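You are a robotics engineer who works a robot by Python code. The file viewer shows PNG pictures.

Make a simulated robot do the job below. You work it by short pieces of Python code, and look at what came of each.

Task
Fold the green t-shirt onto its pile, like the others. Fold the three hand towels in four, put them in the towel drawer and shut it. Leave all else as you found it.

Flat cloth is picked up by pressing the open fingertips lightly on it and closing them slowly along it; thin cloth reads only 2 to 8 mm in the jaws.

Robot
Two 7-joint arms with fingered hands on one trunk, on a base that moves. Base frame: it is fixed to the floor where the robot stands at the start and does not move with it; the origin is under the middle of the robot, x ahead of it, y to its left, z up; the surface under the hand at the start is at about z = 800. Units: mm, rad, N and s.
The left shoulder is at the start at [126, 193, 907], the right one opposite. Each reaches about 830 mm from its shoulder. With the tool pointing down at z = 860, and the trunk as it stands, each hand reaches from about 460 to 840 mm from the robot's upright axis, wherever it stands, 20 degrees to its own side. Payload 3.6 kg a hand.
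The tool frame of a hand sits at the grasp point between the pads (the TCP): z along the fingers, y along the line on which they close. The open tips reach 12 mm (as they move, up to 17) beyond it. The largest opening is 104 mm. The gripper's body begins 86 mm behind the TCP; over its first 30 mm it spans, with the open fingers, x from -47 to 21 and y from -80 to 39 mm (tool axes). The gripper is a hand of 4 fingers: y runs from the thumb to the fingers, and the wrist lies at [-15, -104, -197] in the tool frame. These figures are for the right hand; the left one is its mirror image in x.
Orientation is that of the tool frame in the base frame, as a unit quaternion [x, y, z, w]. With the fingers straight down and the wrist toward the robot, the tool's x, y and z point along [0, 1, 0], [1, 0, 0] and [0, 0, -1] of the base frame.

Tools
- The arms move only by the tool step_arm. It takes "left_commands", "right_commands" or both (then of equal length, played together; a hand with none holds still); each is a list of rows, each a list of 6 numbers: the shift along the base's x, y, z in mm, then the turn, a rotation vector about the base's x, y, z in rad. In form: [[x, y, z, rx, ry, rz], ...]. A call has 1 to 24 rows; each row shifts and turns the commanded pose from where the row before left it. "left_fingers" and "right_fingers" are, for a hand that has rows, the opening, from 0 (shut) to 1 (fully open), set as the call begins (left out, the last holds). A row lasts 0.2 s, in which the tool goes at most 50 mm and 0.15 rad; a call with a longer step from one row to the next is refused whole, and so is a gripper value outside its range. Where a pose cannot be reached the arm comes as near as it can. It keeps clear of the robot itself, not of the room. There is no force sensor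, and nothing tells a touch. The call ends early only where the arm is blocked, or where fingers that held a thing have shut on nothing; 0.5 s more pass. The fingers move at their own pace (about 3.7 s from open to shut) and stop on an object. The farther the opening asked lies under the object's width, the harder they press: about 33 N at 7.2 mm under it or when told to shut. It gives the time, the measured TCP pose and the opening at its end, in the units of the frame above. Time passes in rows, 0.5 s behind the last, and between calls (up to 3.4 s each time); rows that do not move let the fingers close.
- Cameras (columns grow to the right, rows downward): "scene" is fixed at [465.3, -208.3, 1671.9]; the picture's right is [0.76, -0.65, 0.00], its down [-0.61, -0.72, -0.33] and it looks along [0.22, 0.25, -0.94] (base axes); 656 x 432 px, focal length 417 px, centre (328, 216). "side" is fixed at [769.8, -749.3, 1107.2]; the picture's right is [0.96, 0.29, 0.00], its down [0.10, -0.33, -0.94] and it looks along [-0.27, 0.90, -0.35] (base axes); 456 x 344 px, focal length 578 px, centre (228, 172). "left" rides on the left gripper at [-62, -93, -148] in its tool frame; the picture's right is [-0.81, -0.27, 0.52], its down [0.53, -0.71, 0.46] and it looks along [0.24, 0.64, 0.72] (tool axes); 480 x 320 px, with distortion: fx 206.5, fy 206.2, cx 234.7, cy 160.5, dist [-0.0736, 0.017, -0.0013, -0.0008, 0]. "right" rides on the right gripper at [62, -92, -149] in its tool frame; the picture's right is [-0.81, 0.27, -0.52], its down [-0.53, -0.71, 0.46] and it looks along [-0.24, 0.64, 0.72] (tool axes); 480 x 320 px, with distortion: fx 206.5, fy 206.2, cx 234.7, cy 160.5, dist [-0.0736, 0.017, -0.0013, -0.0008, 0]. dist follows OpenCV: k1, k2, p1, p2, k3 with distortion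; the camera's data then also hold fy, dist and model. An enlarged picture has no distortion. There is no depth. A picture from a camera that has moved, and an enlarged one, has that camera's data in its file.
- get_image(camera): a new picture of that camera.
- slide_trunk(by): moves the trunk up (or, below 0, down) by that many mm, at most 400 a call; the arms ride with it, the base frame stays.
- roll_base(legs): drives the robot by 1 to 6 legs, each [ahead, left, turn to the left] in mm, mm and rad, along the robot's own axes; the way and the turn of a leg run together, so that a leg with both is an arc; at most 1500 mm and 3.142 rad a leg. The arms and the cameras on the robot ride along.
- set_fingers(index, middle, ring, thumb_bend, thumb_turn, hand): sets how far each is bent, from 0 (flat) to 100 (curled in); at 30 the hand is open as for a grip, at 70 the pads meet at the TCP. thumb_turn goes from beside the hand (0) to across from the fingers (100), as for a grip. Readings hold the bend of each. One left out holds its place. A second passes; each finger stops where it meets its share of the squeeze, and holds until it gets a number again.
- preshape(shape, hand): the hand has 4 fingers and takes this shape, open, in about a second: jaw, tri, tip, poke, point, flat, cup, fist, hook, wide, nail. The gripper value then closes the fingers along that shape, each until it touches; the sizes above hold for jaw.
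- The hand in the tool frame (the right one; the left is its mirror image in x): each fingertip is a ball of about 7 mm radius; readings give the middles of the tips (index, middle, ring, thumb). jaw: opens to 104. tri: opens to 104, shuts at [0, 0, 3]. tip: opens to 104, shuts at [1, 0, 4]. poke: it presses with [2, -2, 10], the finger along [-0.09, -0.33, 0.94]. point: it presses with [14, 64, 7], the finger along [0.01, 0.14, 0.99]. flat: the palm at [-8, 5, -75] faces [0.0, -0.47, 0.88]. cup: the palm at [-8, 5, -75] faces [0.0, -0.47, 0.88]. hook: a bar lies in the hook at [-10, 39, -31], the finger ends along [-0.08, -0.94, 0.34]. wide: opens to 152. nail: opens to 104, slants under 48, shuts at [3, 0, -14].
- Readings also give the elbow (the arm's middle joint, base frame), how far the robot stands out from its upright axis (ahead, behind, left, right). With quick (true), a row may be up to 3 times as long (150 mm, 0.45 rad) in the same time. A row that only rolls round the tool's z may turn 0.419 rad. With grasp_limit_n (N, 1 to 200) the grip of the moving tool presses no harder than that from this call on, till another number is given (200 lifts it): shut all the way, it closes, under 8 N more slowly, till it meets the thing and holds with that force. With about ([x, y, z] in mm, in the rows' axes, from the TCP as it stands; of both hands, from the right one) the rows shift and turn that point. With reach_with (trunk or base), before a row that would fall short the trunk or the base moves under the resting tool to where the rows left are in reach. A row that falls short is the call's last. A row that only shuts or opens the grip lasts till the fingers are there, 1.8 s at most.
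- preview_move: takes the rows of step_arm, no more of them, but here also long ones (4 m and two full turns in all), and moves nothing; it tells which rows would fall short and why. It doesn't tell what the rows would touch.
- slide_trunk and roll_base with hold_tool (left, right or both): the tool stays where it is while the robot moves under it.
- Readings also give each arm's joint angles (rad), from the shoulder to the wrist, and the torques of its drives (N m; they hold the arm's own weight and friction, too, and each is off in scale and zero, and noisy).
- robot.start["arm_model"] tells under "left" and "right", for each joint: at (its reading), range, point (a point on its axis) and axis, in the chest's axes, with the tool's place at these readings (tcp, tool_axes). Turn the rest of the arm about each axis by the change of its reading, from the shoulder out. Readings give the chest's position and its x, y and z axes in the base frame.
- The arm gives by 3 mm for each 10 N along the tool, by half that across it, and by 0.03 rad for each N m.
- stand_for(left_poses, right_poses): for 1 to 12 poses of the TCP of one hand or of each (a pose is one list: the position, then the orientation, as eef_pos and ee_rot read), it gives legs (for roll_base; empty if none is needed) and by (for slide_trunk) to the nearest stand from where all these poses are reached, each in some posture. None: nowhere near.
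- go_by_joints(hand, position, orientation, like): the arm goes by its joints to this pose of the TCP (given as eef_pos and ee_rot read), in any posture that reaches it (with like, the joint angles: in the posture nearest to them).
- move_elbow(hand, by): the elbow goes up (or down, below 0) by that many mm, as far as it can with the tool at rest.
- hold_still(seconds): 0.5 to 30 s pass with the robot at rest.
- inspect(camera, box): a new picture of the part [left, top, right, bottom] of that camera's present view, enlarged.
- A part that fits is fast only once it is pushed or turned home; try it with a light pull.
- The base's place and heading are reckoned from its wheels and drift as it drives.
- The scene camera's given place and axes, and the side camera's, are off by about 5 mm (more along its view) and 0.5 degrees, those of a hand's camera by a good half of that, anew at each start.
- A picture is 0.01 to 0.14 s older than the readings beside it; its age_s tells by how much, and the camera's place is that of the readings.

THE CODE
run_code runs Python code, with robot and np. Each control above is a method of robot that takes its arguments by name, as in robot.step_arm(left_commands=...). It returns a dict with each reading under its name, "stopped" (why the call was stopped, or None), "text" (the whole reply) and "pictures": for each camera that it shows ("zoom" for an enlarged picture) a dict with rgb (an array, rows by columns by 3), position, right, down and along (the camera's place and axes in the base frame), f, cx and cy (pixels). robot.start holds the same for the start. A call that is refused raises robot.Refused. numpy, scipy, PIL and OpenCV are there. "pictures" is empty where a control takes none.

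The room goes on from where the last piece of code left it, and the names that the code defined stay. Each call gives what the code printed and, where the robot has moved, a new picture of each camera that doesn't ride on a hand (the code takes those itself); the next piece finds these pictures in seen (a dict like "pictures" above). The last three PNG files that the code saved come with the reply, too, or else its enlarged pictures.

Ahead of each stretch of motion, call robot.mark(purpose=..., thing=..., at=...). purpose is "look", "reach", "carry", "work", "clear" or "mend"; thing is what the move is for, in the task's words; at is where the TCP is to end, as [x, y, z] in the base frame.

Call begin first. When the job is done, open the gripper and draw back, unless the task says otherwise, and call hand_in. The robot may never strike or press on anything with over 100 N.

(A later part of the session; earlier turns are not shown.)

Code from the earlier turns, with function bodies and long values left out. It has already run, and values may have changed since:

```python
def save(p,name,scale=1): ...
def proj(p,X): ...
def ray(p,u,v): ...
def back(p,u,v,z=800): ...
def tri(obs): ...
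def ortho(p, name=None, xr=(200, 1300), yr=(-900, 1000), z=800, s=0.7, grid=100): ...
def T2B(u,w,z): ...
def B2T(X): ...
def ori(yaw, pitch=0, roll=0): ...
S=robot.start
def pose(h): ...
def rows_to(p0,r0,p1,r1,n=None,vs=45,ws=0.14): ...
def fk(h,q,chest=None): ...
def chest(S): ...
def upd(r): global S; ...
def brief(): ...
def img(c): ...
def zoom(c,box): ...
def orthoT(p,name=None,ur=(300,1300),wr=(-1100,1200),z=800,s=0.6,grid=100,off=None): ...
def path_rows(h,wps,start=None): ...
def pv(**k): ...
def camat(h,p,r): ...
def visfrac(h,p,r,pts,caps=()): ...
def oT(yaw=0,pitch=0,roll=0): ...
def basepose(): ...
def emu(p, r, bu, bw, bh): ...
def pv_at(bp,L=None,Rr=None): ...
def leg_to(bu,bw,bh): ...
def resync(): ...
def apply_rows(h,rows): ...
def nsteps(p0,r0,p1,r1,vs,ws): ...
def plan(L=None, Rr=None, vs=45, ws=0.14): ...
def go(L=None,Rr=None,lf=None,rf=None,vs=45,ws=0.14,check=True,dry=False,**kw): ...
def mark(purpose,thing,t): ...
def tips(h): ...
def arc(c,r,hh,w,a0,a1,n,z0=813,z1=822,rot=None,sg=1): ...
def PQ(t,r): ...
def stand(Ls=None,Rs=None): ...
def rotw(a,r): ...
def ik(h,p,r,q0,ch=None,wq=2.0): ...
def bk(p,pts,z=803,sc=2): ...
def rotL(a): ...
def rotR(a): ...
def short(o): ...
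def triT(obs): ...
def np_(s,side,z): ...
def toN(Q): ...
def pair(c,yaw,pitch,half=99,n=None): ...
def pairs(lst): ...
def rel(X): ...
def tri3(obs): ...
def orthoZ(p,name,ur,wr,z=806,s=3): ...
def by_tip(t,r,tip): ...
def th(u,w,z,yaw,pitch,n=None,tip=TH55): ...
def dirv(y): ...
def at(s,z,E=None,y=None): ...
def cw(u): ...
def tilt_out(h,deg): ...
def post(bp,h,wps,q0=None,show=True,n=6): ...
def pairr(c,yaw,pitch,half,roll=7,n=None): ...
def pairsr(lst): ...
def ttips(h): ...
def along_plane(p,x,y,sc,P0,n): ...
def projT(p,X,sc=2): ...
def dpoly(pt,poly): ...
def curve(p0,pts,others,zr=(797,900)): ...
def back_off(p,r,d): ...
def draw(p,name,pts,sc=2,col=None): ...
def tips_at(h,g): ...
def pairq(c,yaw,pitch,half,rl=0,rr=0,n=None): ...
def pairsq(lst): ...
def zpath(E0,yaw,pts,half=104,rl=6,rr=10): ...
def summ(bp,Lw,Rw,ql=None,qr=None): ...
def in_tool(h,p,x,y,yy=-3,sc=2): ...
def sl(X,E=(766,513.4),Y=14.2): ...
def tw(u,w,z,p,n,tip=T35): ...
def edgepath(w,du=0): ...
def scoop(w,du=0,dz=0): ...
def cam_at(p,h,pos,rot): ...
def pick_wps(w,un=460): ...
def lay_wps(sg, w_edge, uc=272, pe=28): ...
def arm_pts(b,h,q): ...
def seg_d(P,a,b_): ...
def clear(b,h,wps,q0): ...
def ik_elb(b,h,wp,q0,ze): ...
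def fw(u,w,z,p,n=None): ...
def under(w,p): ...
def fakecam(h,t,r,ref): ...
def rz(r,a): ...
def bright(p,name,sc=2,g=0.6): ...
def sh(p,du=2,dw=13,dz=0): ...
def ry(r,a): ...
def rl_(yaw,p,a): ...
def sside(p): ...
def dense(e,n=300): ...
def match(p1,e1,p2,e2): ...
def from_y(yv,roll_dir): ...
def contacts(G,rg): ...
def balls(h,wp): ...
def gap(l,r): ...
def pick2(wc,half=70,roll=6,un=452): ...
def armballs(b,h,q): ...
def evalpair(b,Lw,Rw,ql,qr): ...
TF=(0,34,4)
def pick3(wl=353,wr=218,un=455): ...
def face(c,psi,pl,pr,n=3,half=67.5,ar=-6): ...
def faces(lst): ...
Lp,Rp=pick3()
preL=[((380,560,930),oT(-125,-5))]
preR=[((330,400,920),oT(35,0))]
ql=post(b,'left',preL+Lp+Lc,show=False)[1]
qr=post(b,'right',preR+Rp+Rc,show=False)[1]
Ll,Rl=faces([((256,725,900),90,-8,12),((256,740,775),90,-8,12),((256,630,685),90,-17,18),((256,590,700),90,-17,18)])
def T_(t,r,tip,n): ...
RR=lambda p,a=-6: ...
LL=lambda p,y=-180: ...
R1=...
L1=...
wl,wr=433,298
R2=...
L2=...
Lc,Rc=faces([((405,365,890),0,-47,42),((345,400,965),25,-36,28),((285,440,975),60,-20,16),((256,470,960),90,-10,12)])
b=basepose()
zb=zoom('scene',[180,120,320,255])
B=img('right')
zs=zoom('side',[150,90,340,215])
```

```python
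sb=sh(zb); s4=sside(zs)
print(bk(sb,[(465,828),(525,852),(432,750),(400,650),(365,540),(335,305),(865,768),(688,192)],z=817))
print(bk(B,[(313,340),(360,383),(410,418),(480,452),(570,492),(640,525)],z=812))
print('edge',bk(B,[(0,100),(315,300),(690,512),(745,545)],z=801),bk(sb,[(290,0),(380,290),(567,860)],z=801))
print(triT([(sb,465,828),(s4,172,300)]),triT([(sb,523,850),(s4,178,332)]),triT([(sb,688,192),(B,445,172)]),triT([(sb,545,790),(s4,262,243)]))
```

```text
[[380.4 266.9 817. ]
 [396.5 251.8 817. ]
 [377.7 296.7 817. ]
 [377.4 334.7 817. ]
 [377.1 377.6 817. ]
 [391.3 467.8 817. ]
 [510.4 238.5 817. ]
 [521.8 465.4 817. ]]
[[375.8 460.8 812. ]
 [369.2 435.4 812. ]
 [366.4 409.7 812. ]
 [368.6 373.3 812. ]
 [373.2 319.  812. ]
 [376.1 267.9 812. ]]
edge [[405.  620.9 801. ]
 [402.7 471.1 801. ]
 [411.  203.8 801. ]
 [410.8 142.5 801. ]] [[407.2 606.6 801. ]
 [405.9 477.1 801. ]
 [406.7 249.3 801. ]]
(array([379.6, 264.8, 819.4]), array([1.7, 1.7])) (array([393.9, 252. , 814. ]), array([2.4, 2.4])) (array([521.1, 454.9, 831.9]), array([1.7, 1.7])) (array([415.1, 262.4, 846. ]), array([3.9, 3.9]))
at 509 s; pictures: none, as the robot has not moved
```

```python
wl,wr=428,302
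R2=[T_((412,385,864),RR(12,0),TF,2),T_((343,wr+15,832),RR(28,-3),(0,-40,3),3),T_((343,wr,780),RR(52),(0,-46,3),4),T_((387,wr,782),RR(52),(0,-46,3),3)]
L2=[((312,590,895),LL(50),2),T_((333,wl+65,815),LL(50),(0,46,4),3),T_((343,wl,781),LL(50),(0,46,4),4),T_((387,wl,782),LL(50),(0,46,4),3)]
print([gap(l,r)[0] for l,r in zip(L2,R2)])
mark('reach','blue hand towel',R2[-1][0])
go(L2,R2,rf=0.75)
print(tips('left').round(),tips('right').round())
zb=zoom('scene',[160,120,300,265]); bright(zb,'zb.png',2,0.8); B=img('right'); bright(B,'R.png',2,0.8)
zs=zoom('side',[140,70,340,215]); bright(zs,'zs.png',2,0.8)
```

```text
[73, 51, 44, 44]
left at [413.7 426.4 818.9] err [ 0.2 -1.6 -0.9] ang 0.2 open 77.5
right at [413.2 303.1 820.5] err [0.2 0.8 0.4] ang 0.2 open 77.5
[[388. 435. 782.]
 [387. 418. 782.]
 [376. 402. 860.]
 [447. 426. 853.]] [[445. 311. 854.]
 [445. 294. 855.]
 [363. 284. 851.]
 [387. 303. 781.]]
at 511 s; pictures: scene, side, zb.png, R.png, zs.png
```

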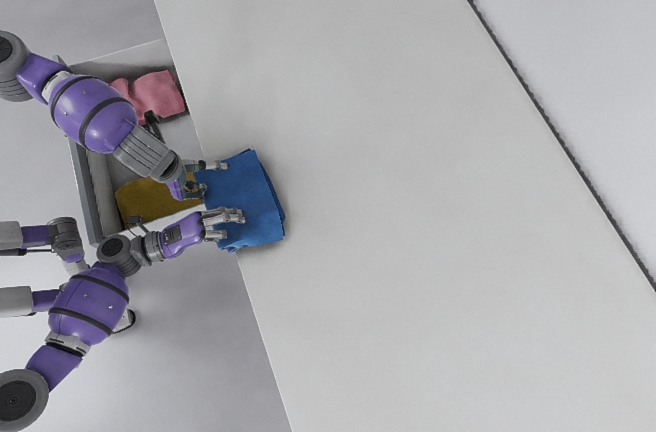

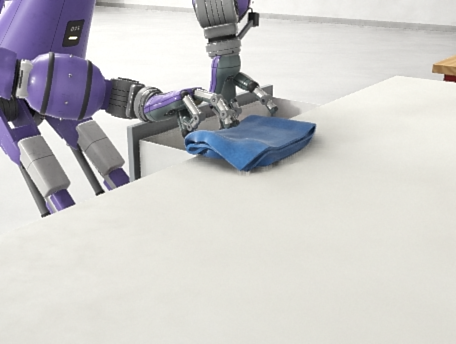

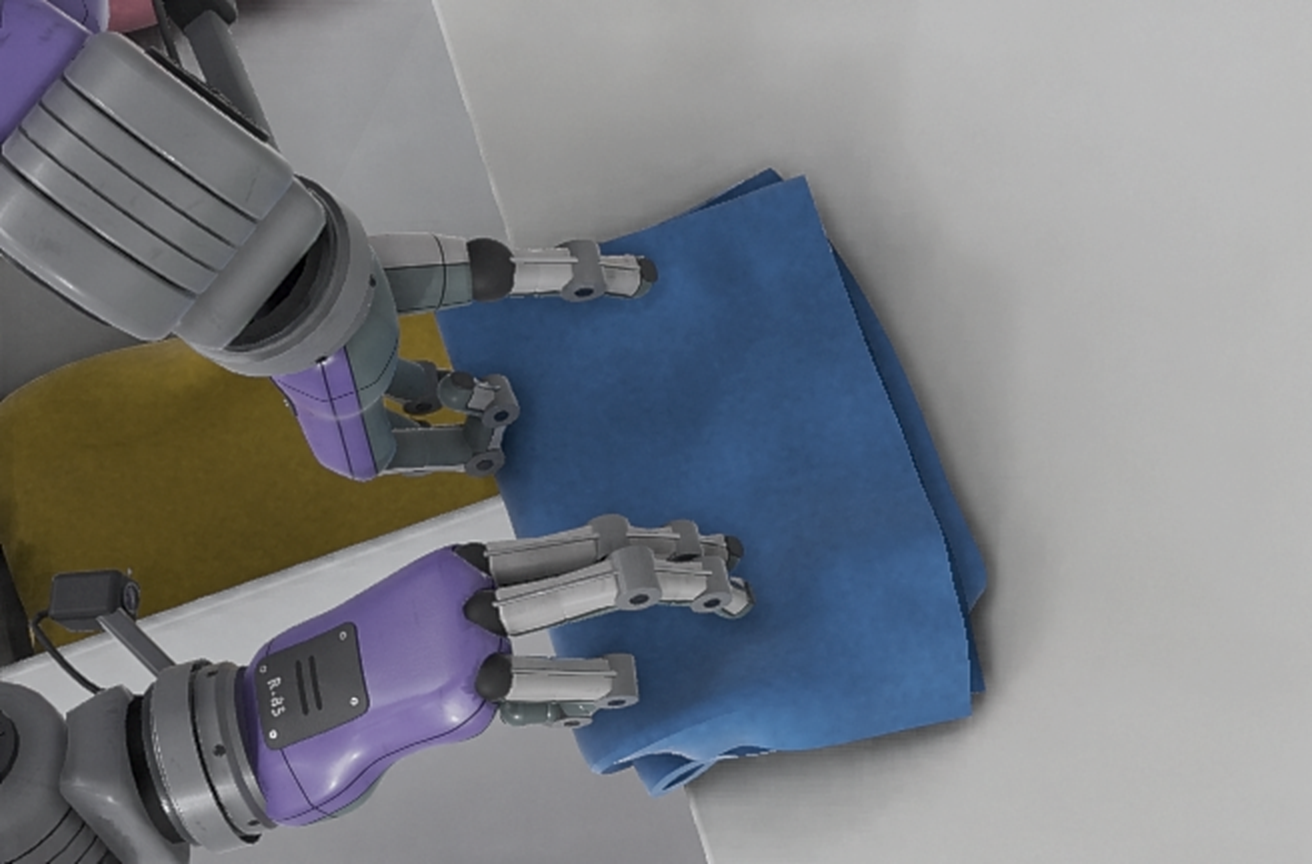

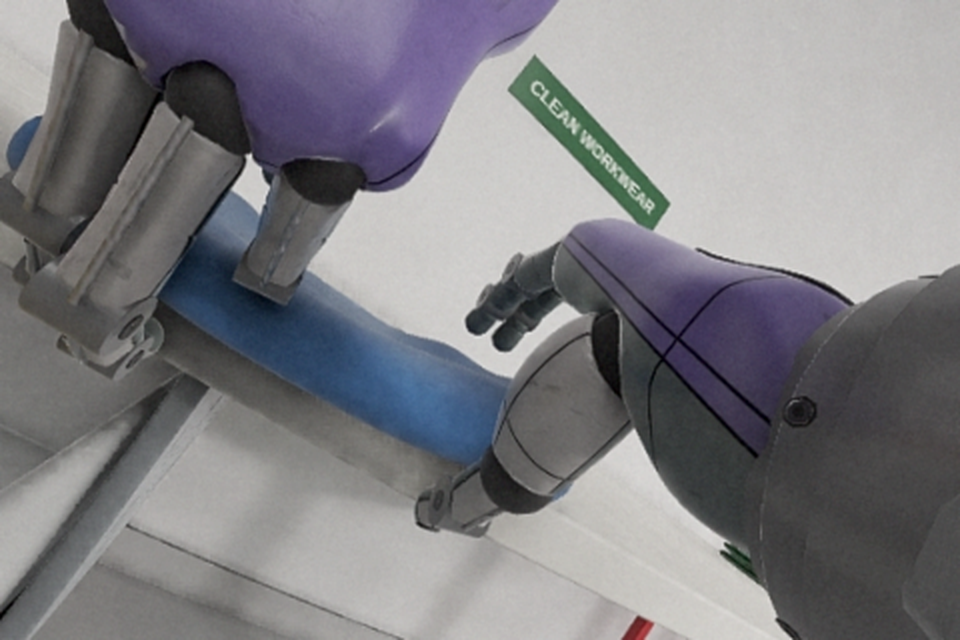

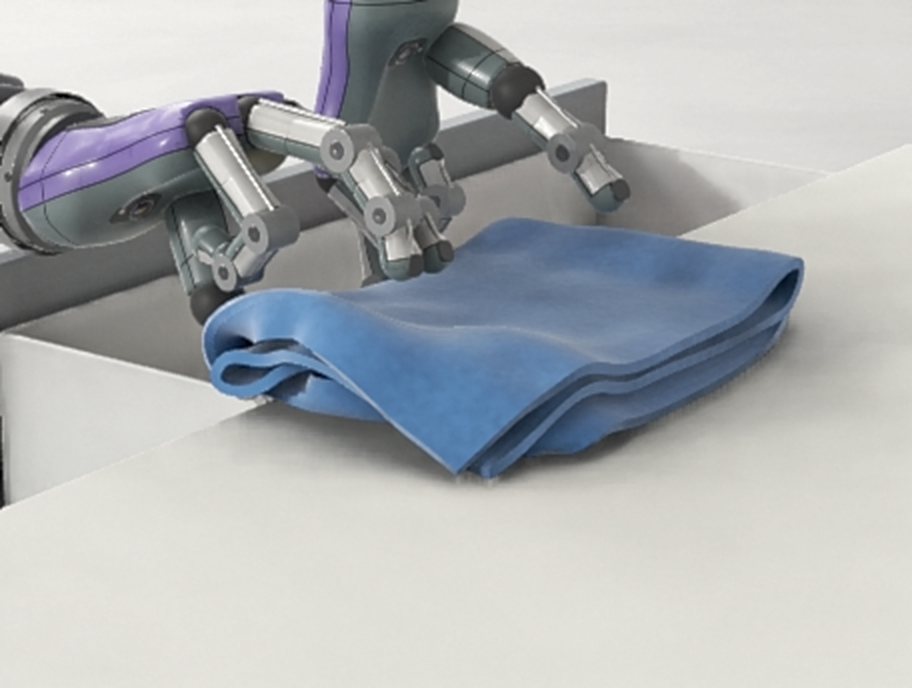

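```python
R3=[T_((389,wr,790),RR(57),(0,-40,3),2),((396,wr,812),RR(59),11),((396,wr,813),RR(59),3)]
L3=[T_((389,wl,790),LL(55),(0,40,4),2),((396,wl,812),LL(57),11),((396,wl,813),LL(57),3)]
print([gap(l,r) for l,r in zip(L3,R3)]); evalpair(basepose(),L3,R3,None,None)
mark('reach','blue hand towel',R3[-1][0])
go(L3,R3,lf=0.0,rf=0.0)
print(ttips('left'),ttips('right'))
zb=zoom('scene',[160,120,300,265]); bright(zb,'zb.png',2,0.8)
zs=zoom('side',[140,70,340,215]); bright(zs,'zs.png',2,0.8)
```

```text
[(44, 3, 0), (44, 3, 0), (44, 3, 0)]
  L [(0, 0.35), (0, 0.38), (0, 0.38)] ['81tab10', '74tab11', '75tab11'] [ 1.98 -0.02 -1.7   1.18  1.14 -1.29 -1.85]
  R [(0, 0.73), (0, 0.75), (0, 0.75)] ['54tab11', '63rw8', '63tab11'] [ 1.23  0.85 -1.34  1.77 -0.97 -1.13  1.94]
  arms [94, 94, 94]
left at [396.4 427.  813.7] err [ 0.4 -1.   0.7] ang 0.3 open 6.5
right at [395.7 302.3 816.4] err [-0.3  0.3  3.4] ang 0.6 open 1.0
[[ -8.7   9.8   3.6]
 [  7.8  11.7   1.8]
 [ 25.1  -7.7 -59.8]
 [ -0.  -10.7   3.1]] [[ 10.8   9.6   4.9]
 [ -9.5  10.1   5.3]
 [-24.7  -5.6 -63.5]
 [  1.7 -12.8   2.4]]
at 516 s; pictures: scene, side, zb.png, zs.png
```

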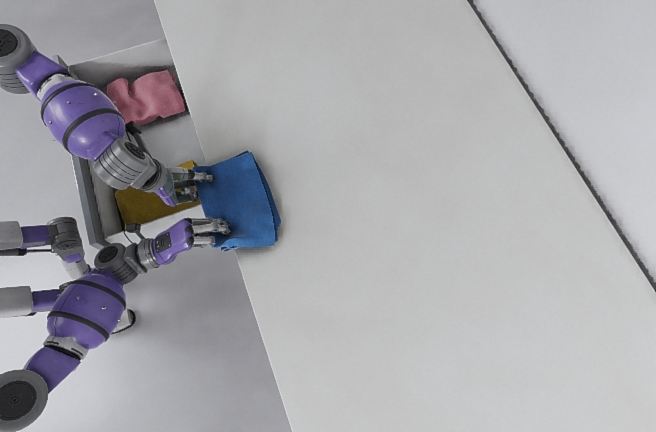

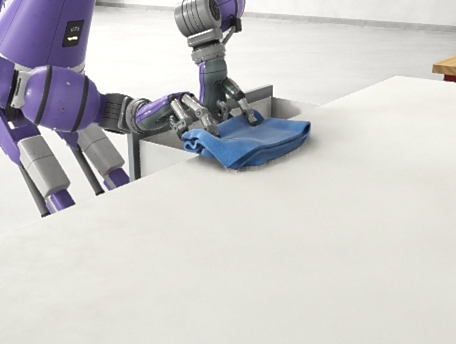

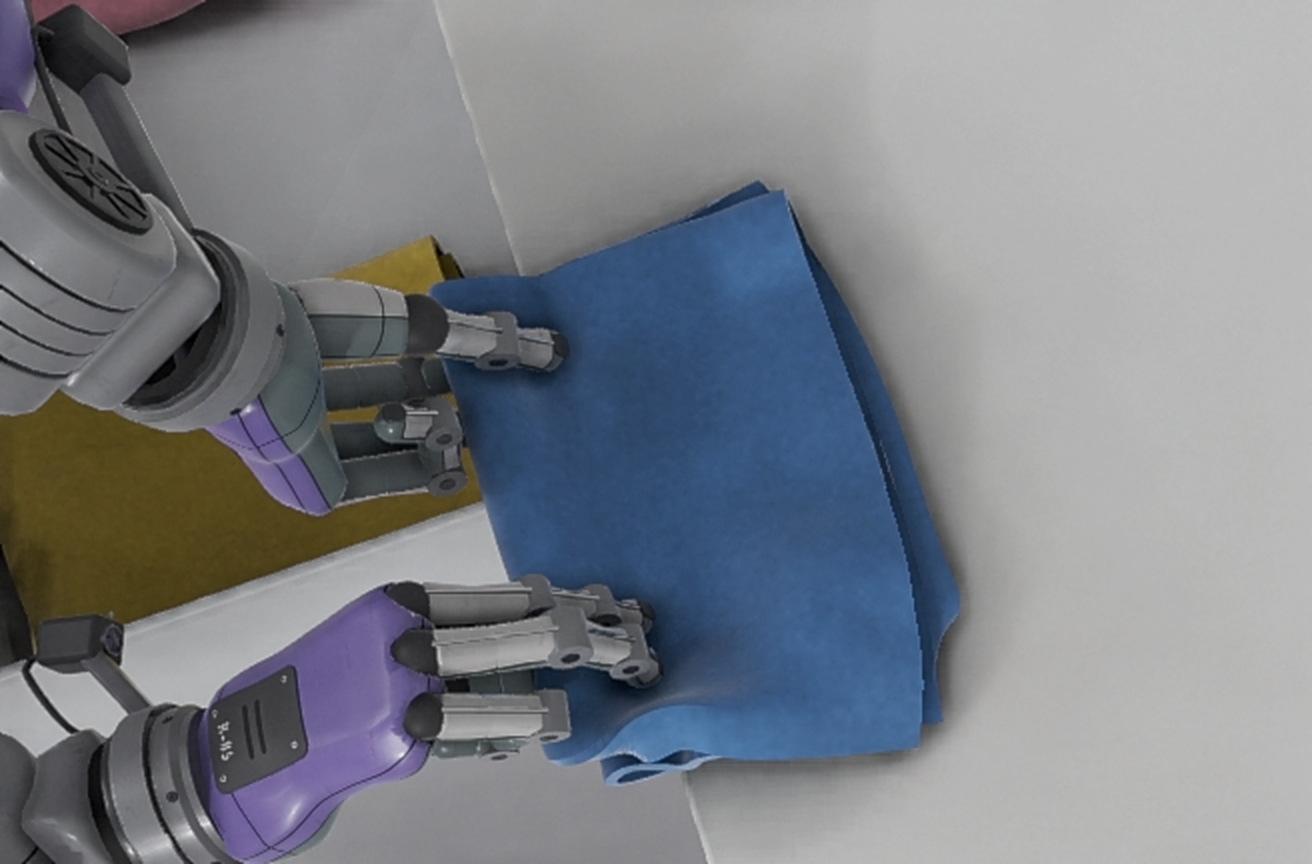

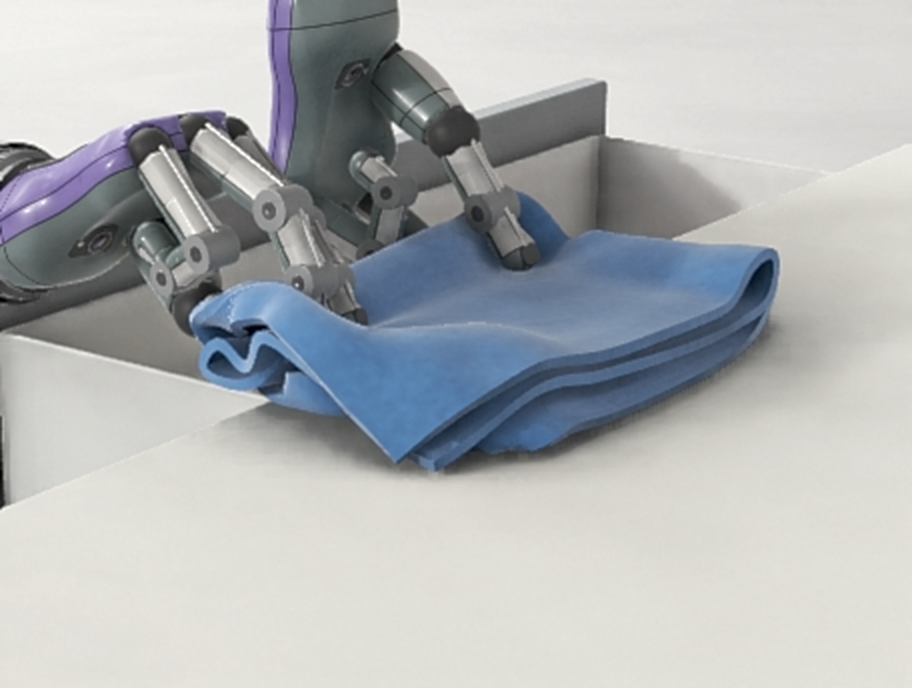

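```python
Lc,Rc=faces([((408,365,885),0,-50,46,4,63),((385,380,960),8,-44,36,4,63),((335,405,975),32,-32,25,4,63),((288,435,972),62,-20,17,4,63),((256,465,950),90,-10,12,4,63)])
evalpair(basepose(),Lc,Rc,None,None); print([gap(l,r)[0] for l,r in zip(Lc,Rc)])
mark('carry','blue hand towel',Rc[-1][0])
go(Lc,Rc)
print(ttips('left'),ttips('right')); brief()
zc=zoom('scene',[40,100,200,240]); A=img('left'); B=img('right'); zs=zoom('side',[150,5,290,135])
bright(A,'L.png',2,0.8); bright(B,'R.png',2,0.8); save(zs,'zs.png',2)
```

```text
L [(0, 0.33), (0, 0.32), (0, 0.2), (0, 0.33), (0, 0.56)] ['133tab10', '217tab10', '252tab11', '271panel0', '235panel0'] [ 1.95  0.4  -1.19  1.9   1.56 -1.45 -0.12]
  R [(0, 0.52), (0, 0.39), (0, 0.47), (0, 0.68), (0, 0.89)] ['101tab11', '183tab11', '214tab11', '219tab11', '203tab11'] [ 1.96  0.74 -1.28  1.61  1.98 -1.05 -0.85]
  arms [82, 73, 75, 84, 94]
[35, 31, 32, 37, 44]
left at [192.4 464.7 949.5] err [-0.6 -0.3 -0.5] ang 0.2 open 5.8
right at [317.7 465.2 951.1] err [-1.3  0.2  1.1] ang 0.4 open 0.0
[[-10.4   9.4   3.8]
 [ 12.5  13.4   3.2]
 [ 24.9  -4.4 -65.7]
 [  3.5  -5.6   1.9]] [[  8.9   5.1   5.5]
 [ -8.9  -1.    2.3]
 [-24.8  -3.8 -66.5]
 [ 10.3 -16.3   4. ]]
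left T [192.4 464.7 949.5] B [335.8, 374.4, 949.5] open 5.8 q [ 2.08  0.44 -1.34  1.9   1.65 -1.31 -0.12] elb [ 146.  810. 1102.]
right T [317.7 465.2 951.1] B [454.2, 333.3, 951.1] open 0.0 q [ 1.97  0.75 -1.3   1.61  2.   -1.04 -0.85] elb [ 104.  126. 1078.]
base [-48.8, 552.2, -0.327] chest [15.2, 533.2, 1120.1] [0.8015, -0.2742, -0.5314] trunk [-342.0, 194.0] out [590.0, 280.0, 360.0, 460.0] clock 520.4
at 521 s; pictures: scene, side, L.png, R.png, zs.png
```

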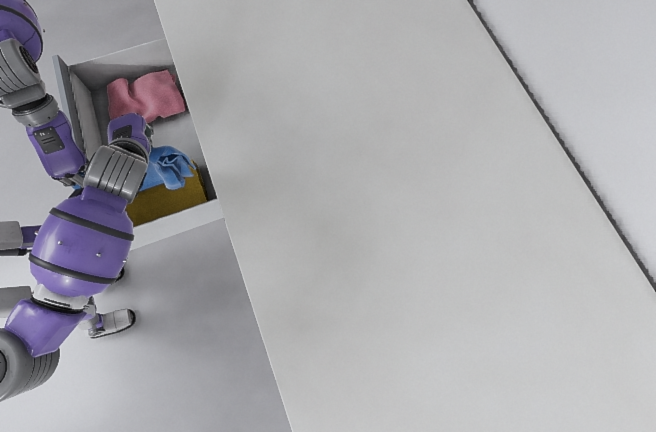

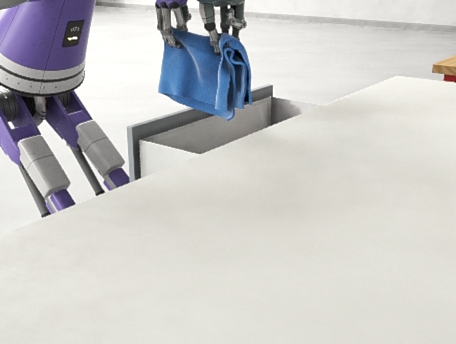

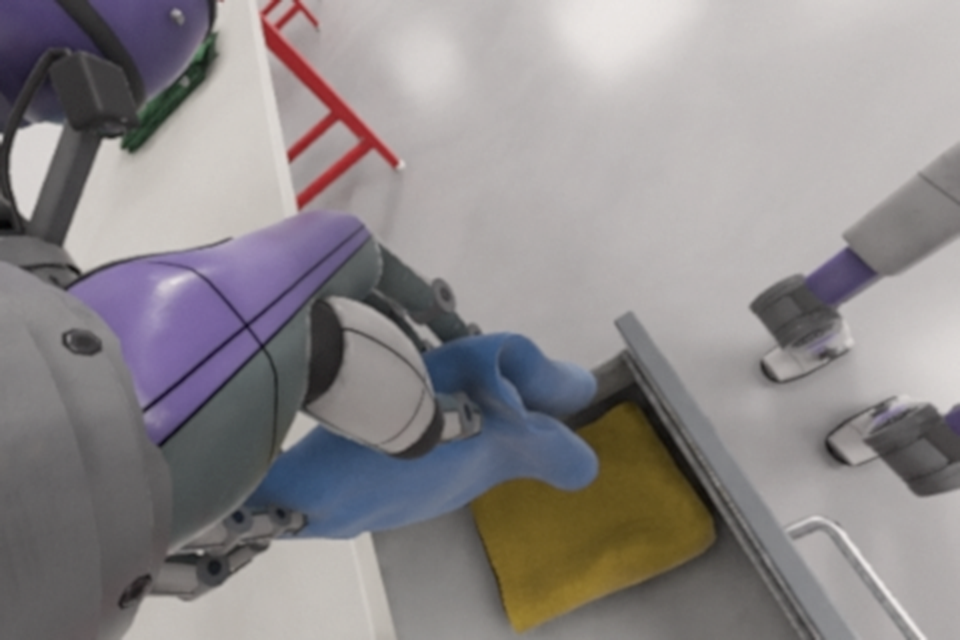

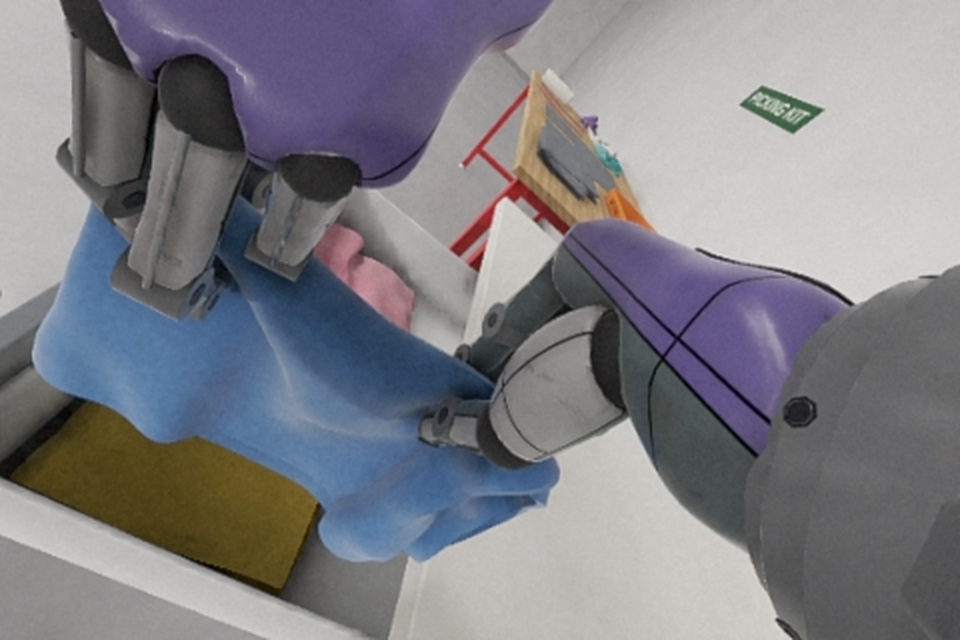

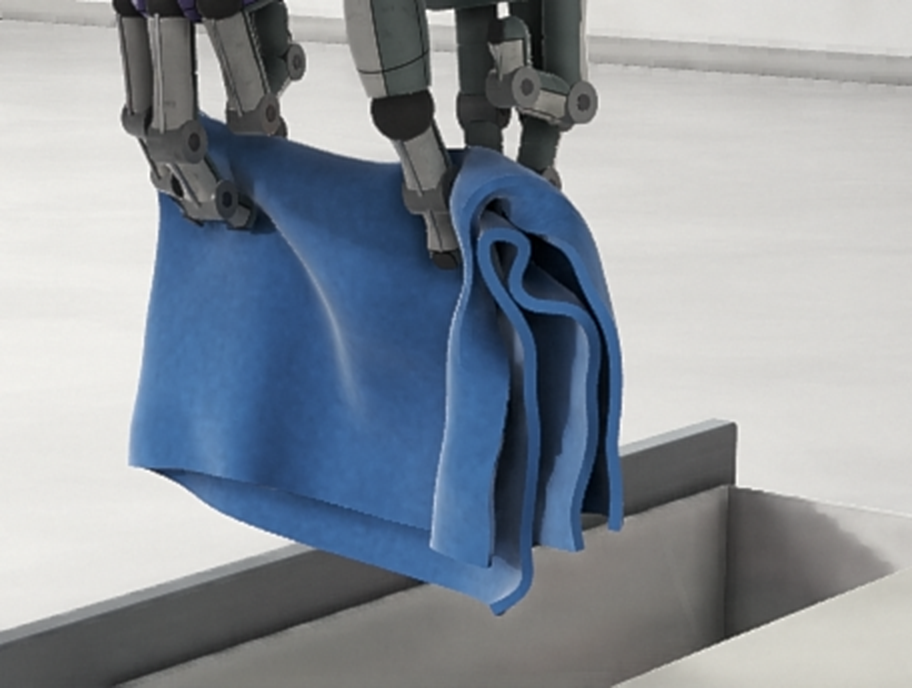

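```python
r=upd(robot.set_fingers(middle=61,hand='right')); print(r['stopped'],S['right_bend'],ttips('right'))
zc=zoom('scene',[120,125,210,205]); A=img('left'); B=img('right'); zs=zoom('side',[150,5,290,135])
bright(zc,'zc.png',2,0.8); bright(B,'R.png',2,0.8); save(zs,'zs.png',2)
```

```text
None [63.0, 61.0, 100.0, 69.0, 98.0] [[ 11.   10.8   6.6]
 [-11.3  19.1   3.7]
 [-24.8  -3.8 -66.5]
 [  9.2 -10.4   3.1]]
at 523 s; pictures: scene, side, zc.png, R.png, zs.png
```

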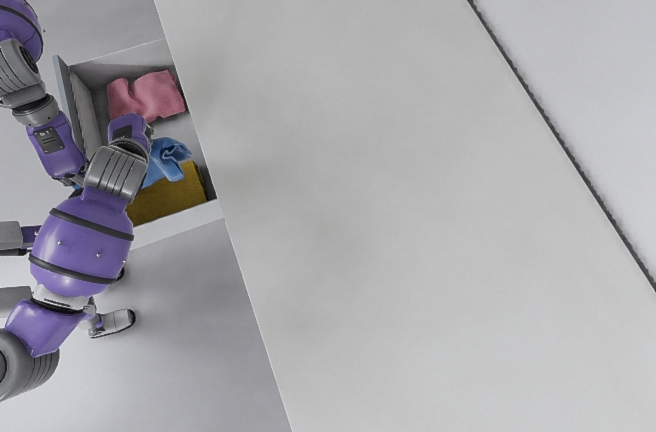

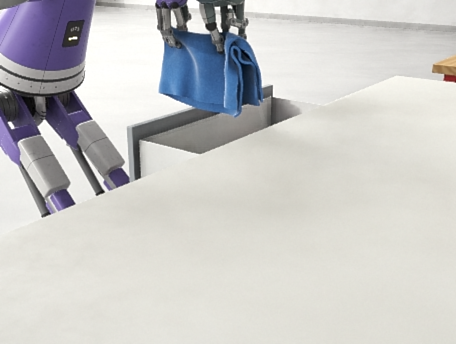

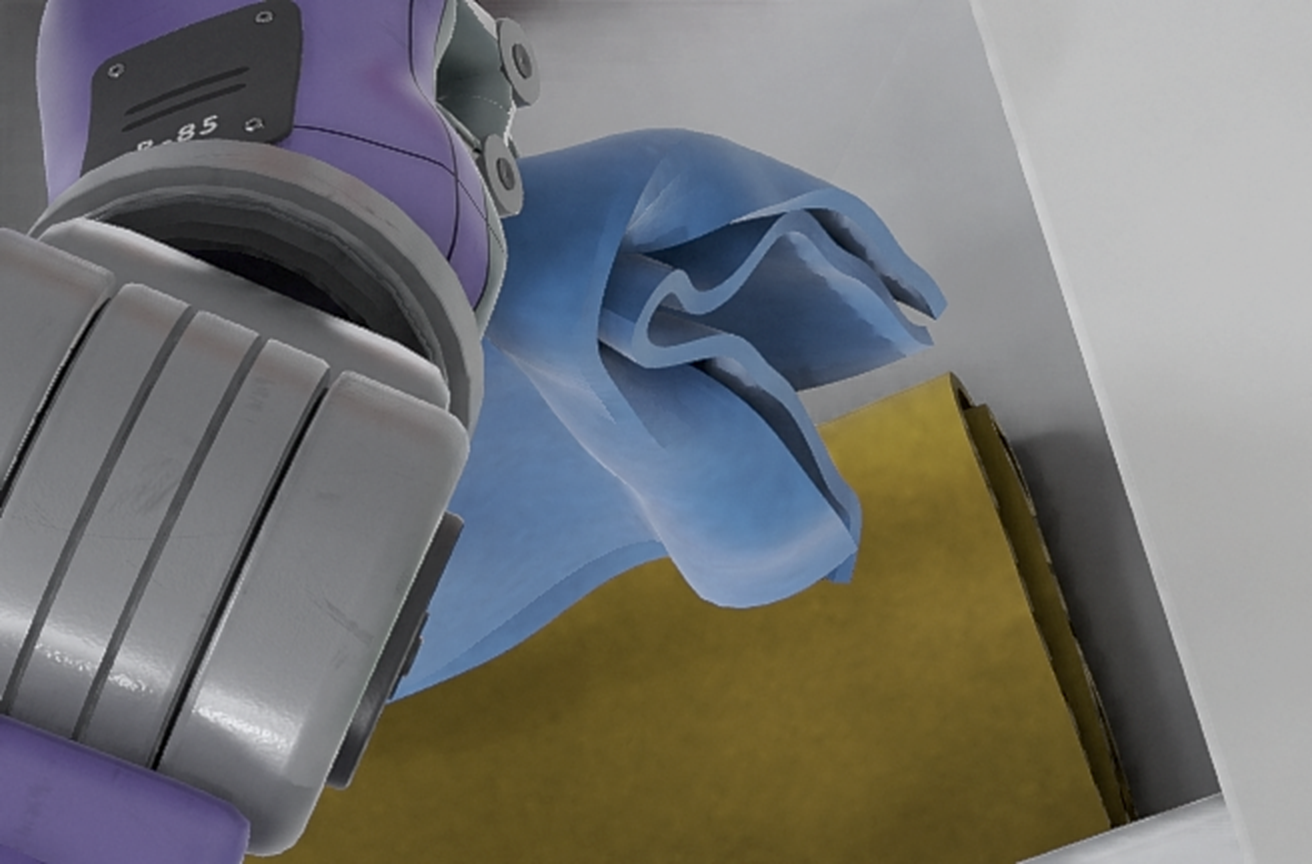

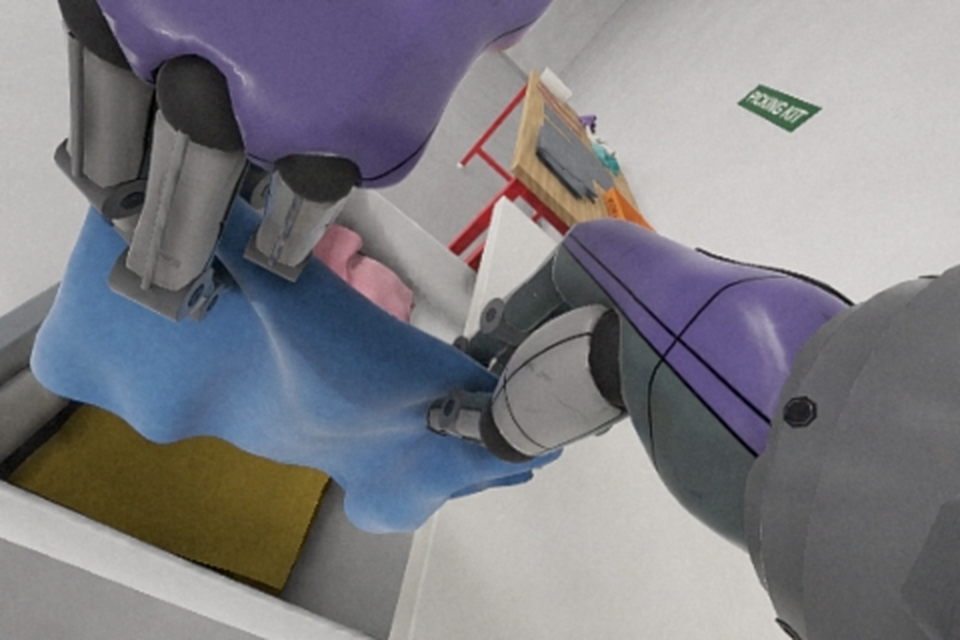

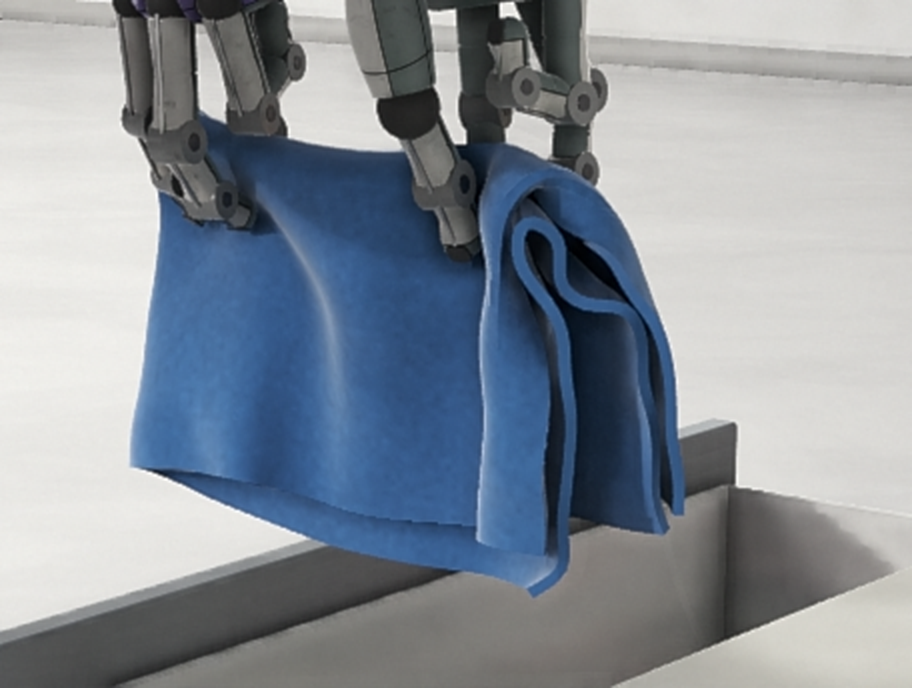

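```python
s2=sh(zc); s4=sside(zs)
for nm,o in {'c4':[(s2,855,552),(s4,545,553)],'c3':[(s2,850,582),(s4,533,595)],'c2':[(s2,932,343),(s4,665,530)],'c1':[(s2,938,318),(s4,680,513)],'F':[(s2,625,245),(s4,540,175)],'closed bottom':[(s4,132,467),(B,40,375)]}.items(): print(nm,triT(o))
for ar,pl,pr in [(-15,-8,18),(-18,-8,20),(-15,-15,22),(-18,-15,24),(-20,-12,24)]:
    l,r=face((256,465,950),90,pl,pr,3,64,ar); print(ar,pl,pr,gap(l,r))
b=(basepose()[0],690,0)
Ll,Rl=faces([((256,725,900),90,-8,18,3,64,-17),((256,740,775),90,-8,18,3,64,-17),((256,630,685),90,-15,23,3,64,-17),((256,590,700),90,-15,23,3,64,-17)])
bb=basepose(); Ls,Rs=faces([((256,465,950),90,-10,12,4,63)])
evalpair(b,Ll,Rl,None,None)
```

```text
c4 (array([353.7, 448.4, 836.6]), array([1.6, 1.6]))
c3 (array([347.2, 451.5, 819.2]), array([2.4, 2.4]))
c2 (array([381.5, 485.7, 841.9]), array([1.5, 1.5]))
c1 (array([385.8, 487.5, 848.3]), array([0.7, 0.7]))
F (array([356.3, 441.5, 973.5]), array([2.1, 2.1]))
closed bottom (array([165.3, 432.9, 846.2]), array([2.2, 2.2]))
-15 -8 18 (34, 3, 3)
-18 -8 20 (28, 3, 3)
-15 -15 22 (34, 3, 3)
-18 -15 24 (29, 3, 3)
-20 -12 24 (25, 3, 3)
  L [(0, 0.46), (0, 0.54), (0, 0.71), (0, 0.59)] ['195panel11', '89panel11', '57panel10', '60panel10'] [ 1.66  0.19 -1.6   1.55  1.18 -1.07 -0.2 ]
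  R [(0, 0.77), (0, 0.95), (0, 0.75), (0, 0.71)] ['157tab11', '86tab11', '36panel3', '41rw8'] [ 1.26  0.74 -1.07  1.32  2.16 -0.77 -1.77]
  arms [98, 98, 93, 93]
at 523 s; pictures: none, as the robot has not moved
```

```python
b=basepose()
mark('carry','blue hand towel',(320,725,880))
r=upd(robot.roll_base(legs=[leg_to(-228,685,0)])); resync(); print(r['stopped'],basepose())
Ll,Rl=faces([((258,722,895),90,-8,18,4,64,-17)])
go(Ll,Rl)
print(ttips('left'),ttips('right')); brief()
zc=zoom('scene',[70,40,210,170]); A=img('left'); B=img('right'); zs=zoom('side',[215,20,345,135])
bright(zc,'zc.png',2,0.8); bright(A,'L.png',2,0.8); save(zs,'zs.png',2)
```

```text
None (np.float64(-224.63599948914893), np.float64(692.0790617649916), np.float64(-0.36704393201340224))
left at [194.1 720.8 894.7] err [ 0.1 -1.2 -0.3] ang 0.3 open 5.8
right at [322.  720.5 894.3] err [-0.  -1.5 -0.7] ang 0.1 open 5.5
[[-10.4   9.4   3.8]
 [ 12.5  13.4   3.2]
 [ 24.9  -4.4 -65.7]
 [  3.5  -5.6   1.9]] [[ 12.1  11.3   5.7]
 [-10.5  20.2   4. ]
 [-24.8  -3.8 -66.5]
 [  7.7  -8.9   3.2]]
left T [194.1 720.8 894.7] B [422.5, 615.4, 894.7] open 5.8 q [ 1.93  0.72 -1.35  2.05  1.61 -1.23 -0.27] elb [ 107. 1065. 1065.]
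right T [322.  720.5 894.3] B [543.0, 572.6, 894.3] open 5.5 q [ 1.85  0.66 -1.39  1.74  1.69 -0.65 -0.74] elb [ 110.  327. 1041.]
base [19.2, 727.9, -0.345] chest [77.5, 703.7, 1120.1] [0.7976, -0.2852, -0.5315] trunk [-341.0, 195.0] out [580.0, 280.0, 440.0, 430.0] clock 526.7
at 527 s; pictures: scene, side, zc.png, L.png, zs.png
```

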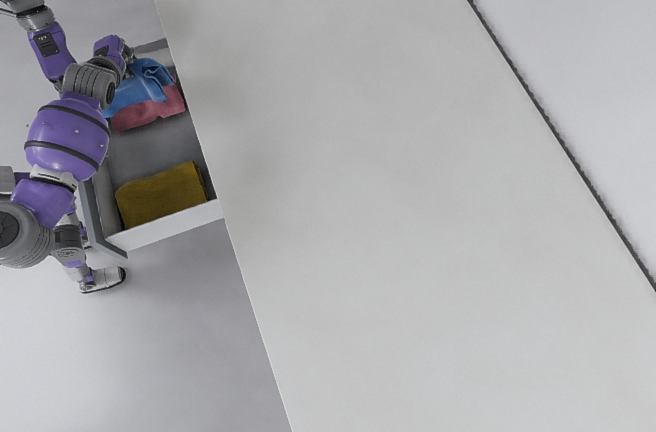

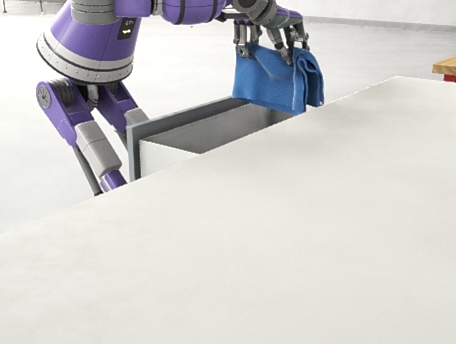

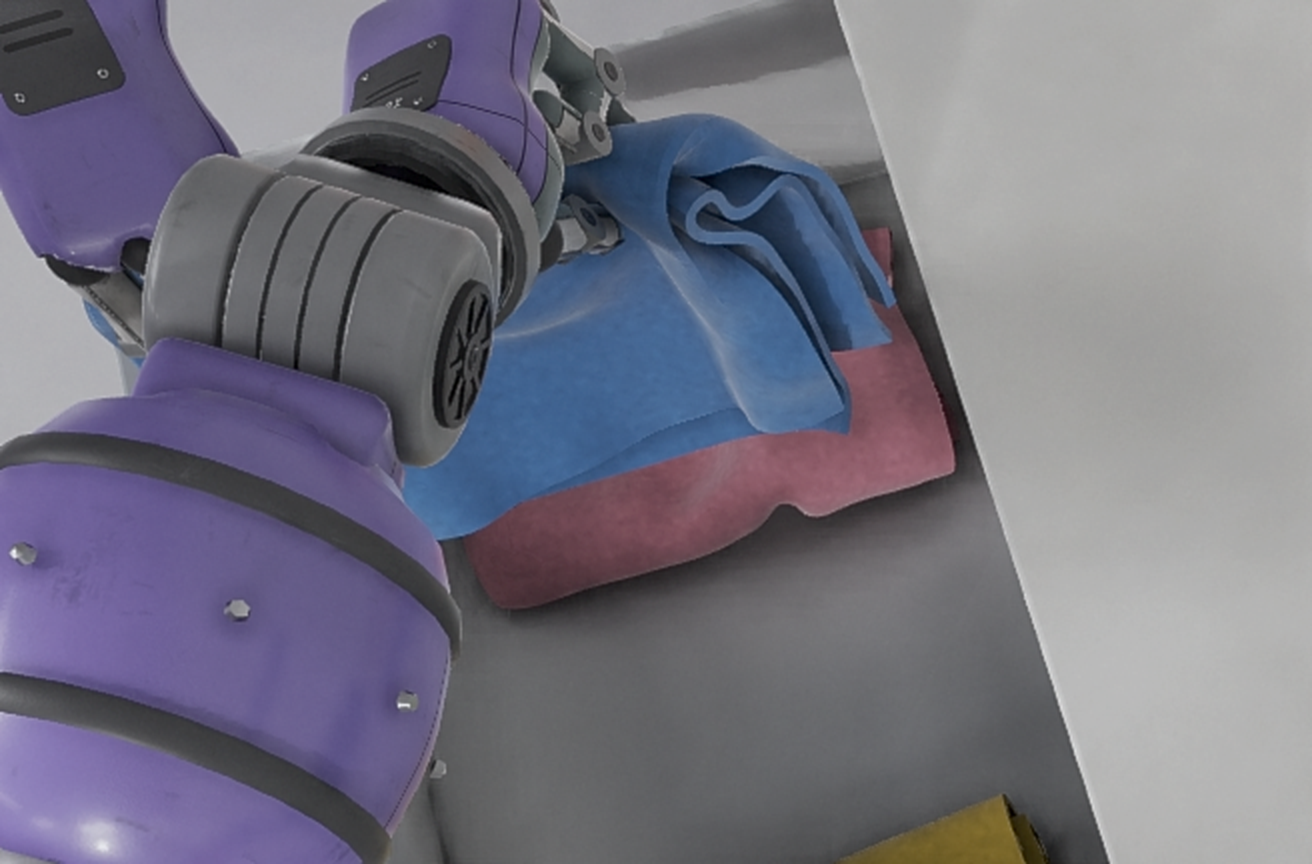

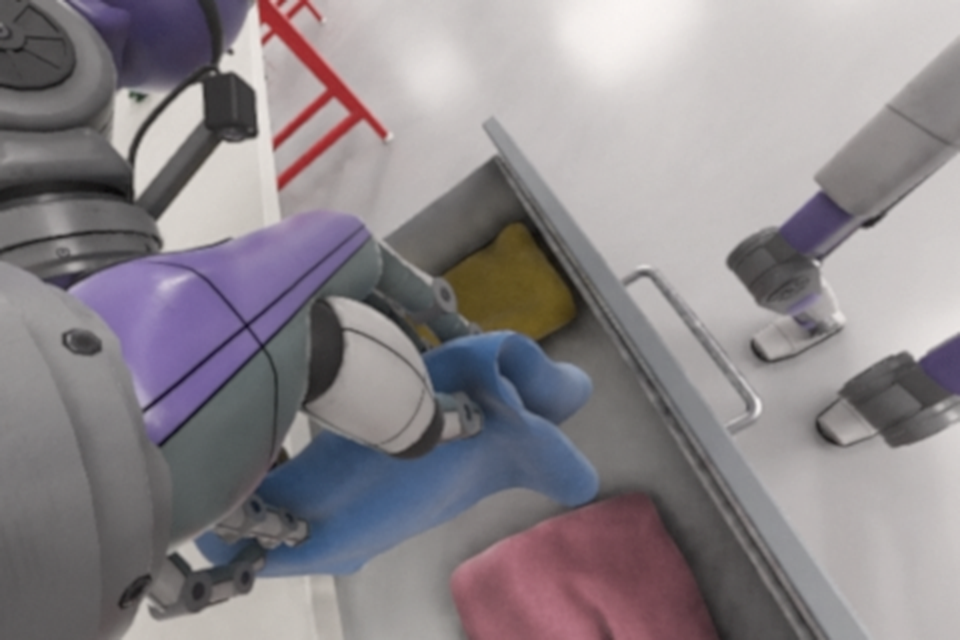

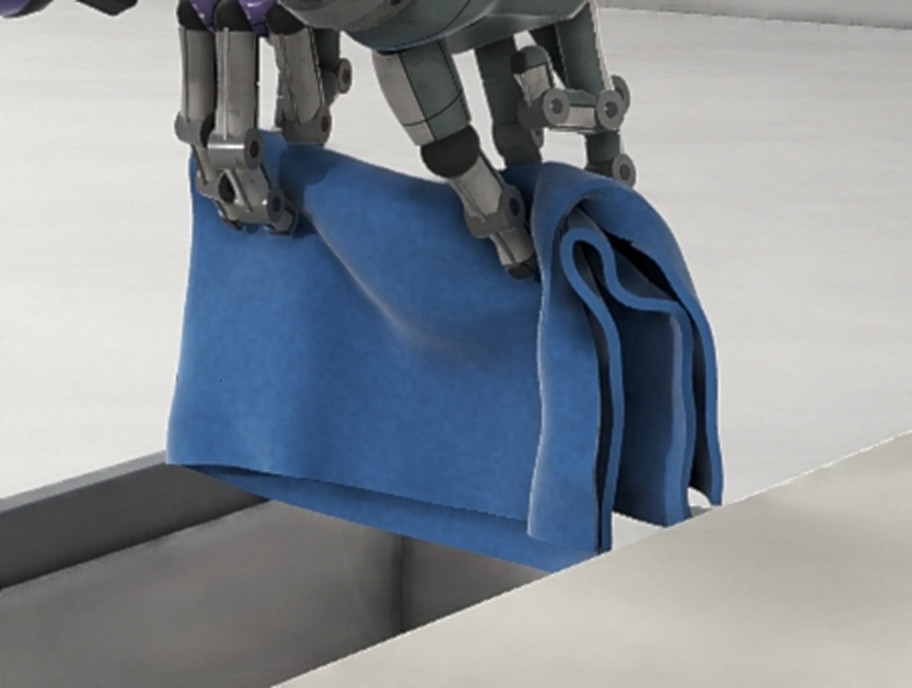

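```python
print('pink',bk(A,[(650,495),(550,520),(455,572)],z=645),'yellow',bk(A,[(575,315),(540,343)],z=645))
path=[(745,830,-8,18),(752,768,-8,18),(742,752,-9,18),(716,732,-11,19),(684,708,-13,21),(656,688,-15,22),(640,674,-17,23)]
Ll,Rl=faces([((258,w,z),90,pl,pr,2,64,-17) for w,z,pl,pr in path])
print([gap(l,r)[0] for l,r in zip(Ll,Rl)]); evalpair(basepose(),Ll,Rl,None,None)
mark('carry','blue hand towel',Rl[-1][0])
go(Ll,Rl)
brief()
zc=zoom('scene',[90,70,230,200]); A=img('left'); B=img('right')
bright(A,'L.png'); bright(zc,'zc.png'); bright(B,'R.png')
```

```text
pink [[169.7 775.2 645. ]
 [262.4 758.4 645. ]
 [376.5 765.5 645. ]] yellow [[144.2 587.9 645. ]
 [192.  594.8 645. ]]
[30, 30, 30, 30, 30, 31, 31]
  L [(0, 0.47), (0, 0.54), (0, 0.57), (0, 0.63), (0, 0.73), (0, 0.8), (0, 0.72)] ['133panel11', '86panel11', '77panel11', '68panel11', '63panel11', '59panel10', '57panel8'] [ 1.61  0.32 -1.61  1.61  1.15 -1.06 -0.25]
  R [(0, 0.87), (0, 0.92), (0, 0.93), (0, 0.97), (0, 0.92), (0, 0.82), (0, 0.76)] ['105tab11', '81tab9', '75tab9', '70tab9', '61panel2', '41panel2', '29panel2'] [ 1.26  0.61 -1.12  1.26  2.1  -0.69 -1.76]
  arms [98, 98, 95, 93, 93, 91, 89]
left at [193.8 638.9 674.1] err [-0.2 -1.1  0.1] ang 0.2 open 5.8
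right at [321.6 637.9 673.7] err [-0.4 -2.1 -0.3] ang 0.2 open 5.5
left T [193.8 638.9 674.1] B [395.0, 538.3, 674.1] open 5.8 q [ 1.62  0.31 -1.62  1.6   1.16 -1.05 -0.25] elb [123. 950. 958.]
right T [321.6 637.9 673.7] B [515.2, 494.9, 673.7] open 5.5 q [ 1.25  0.61 -1.1   1.27  2.08 -0.7  -1.75] elb [ 38. 339. 909.]
base [19.2, 728.0, -0.345] chest [77.8, 704.1, 1119.4] [0.7972, -0.2852, -0.5321] trunk [-341.0, 195.0] out [570.0, 280.0, 320.0, 430.0] clock 530.2
at 530 s; pictures: scene, side, L.png, zc.png, R.png
```

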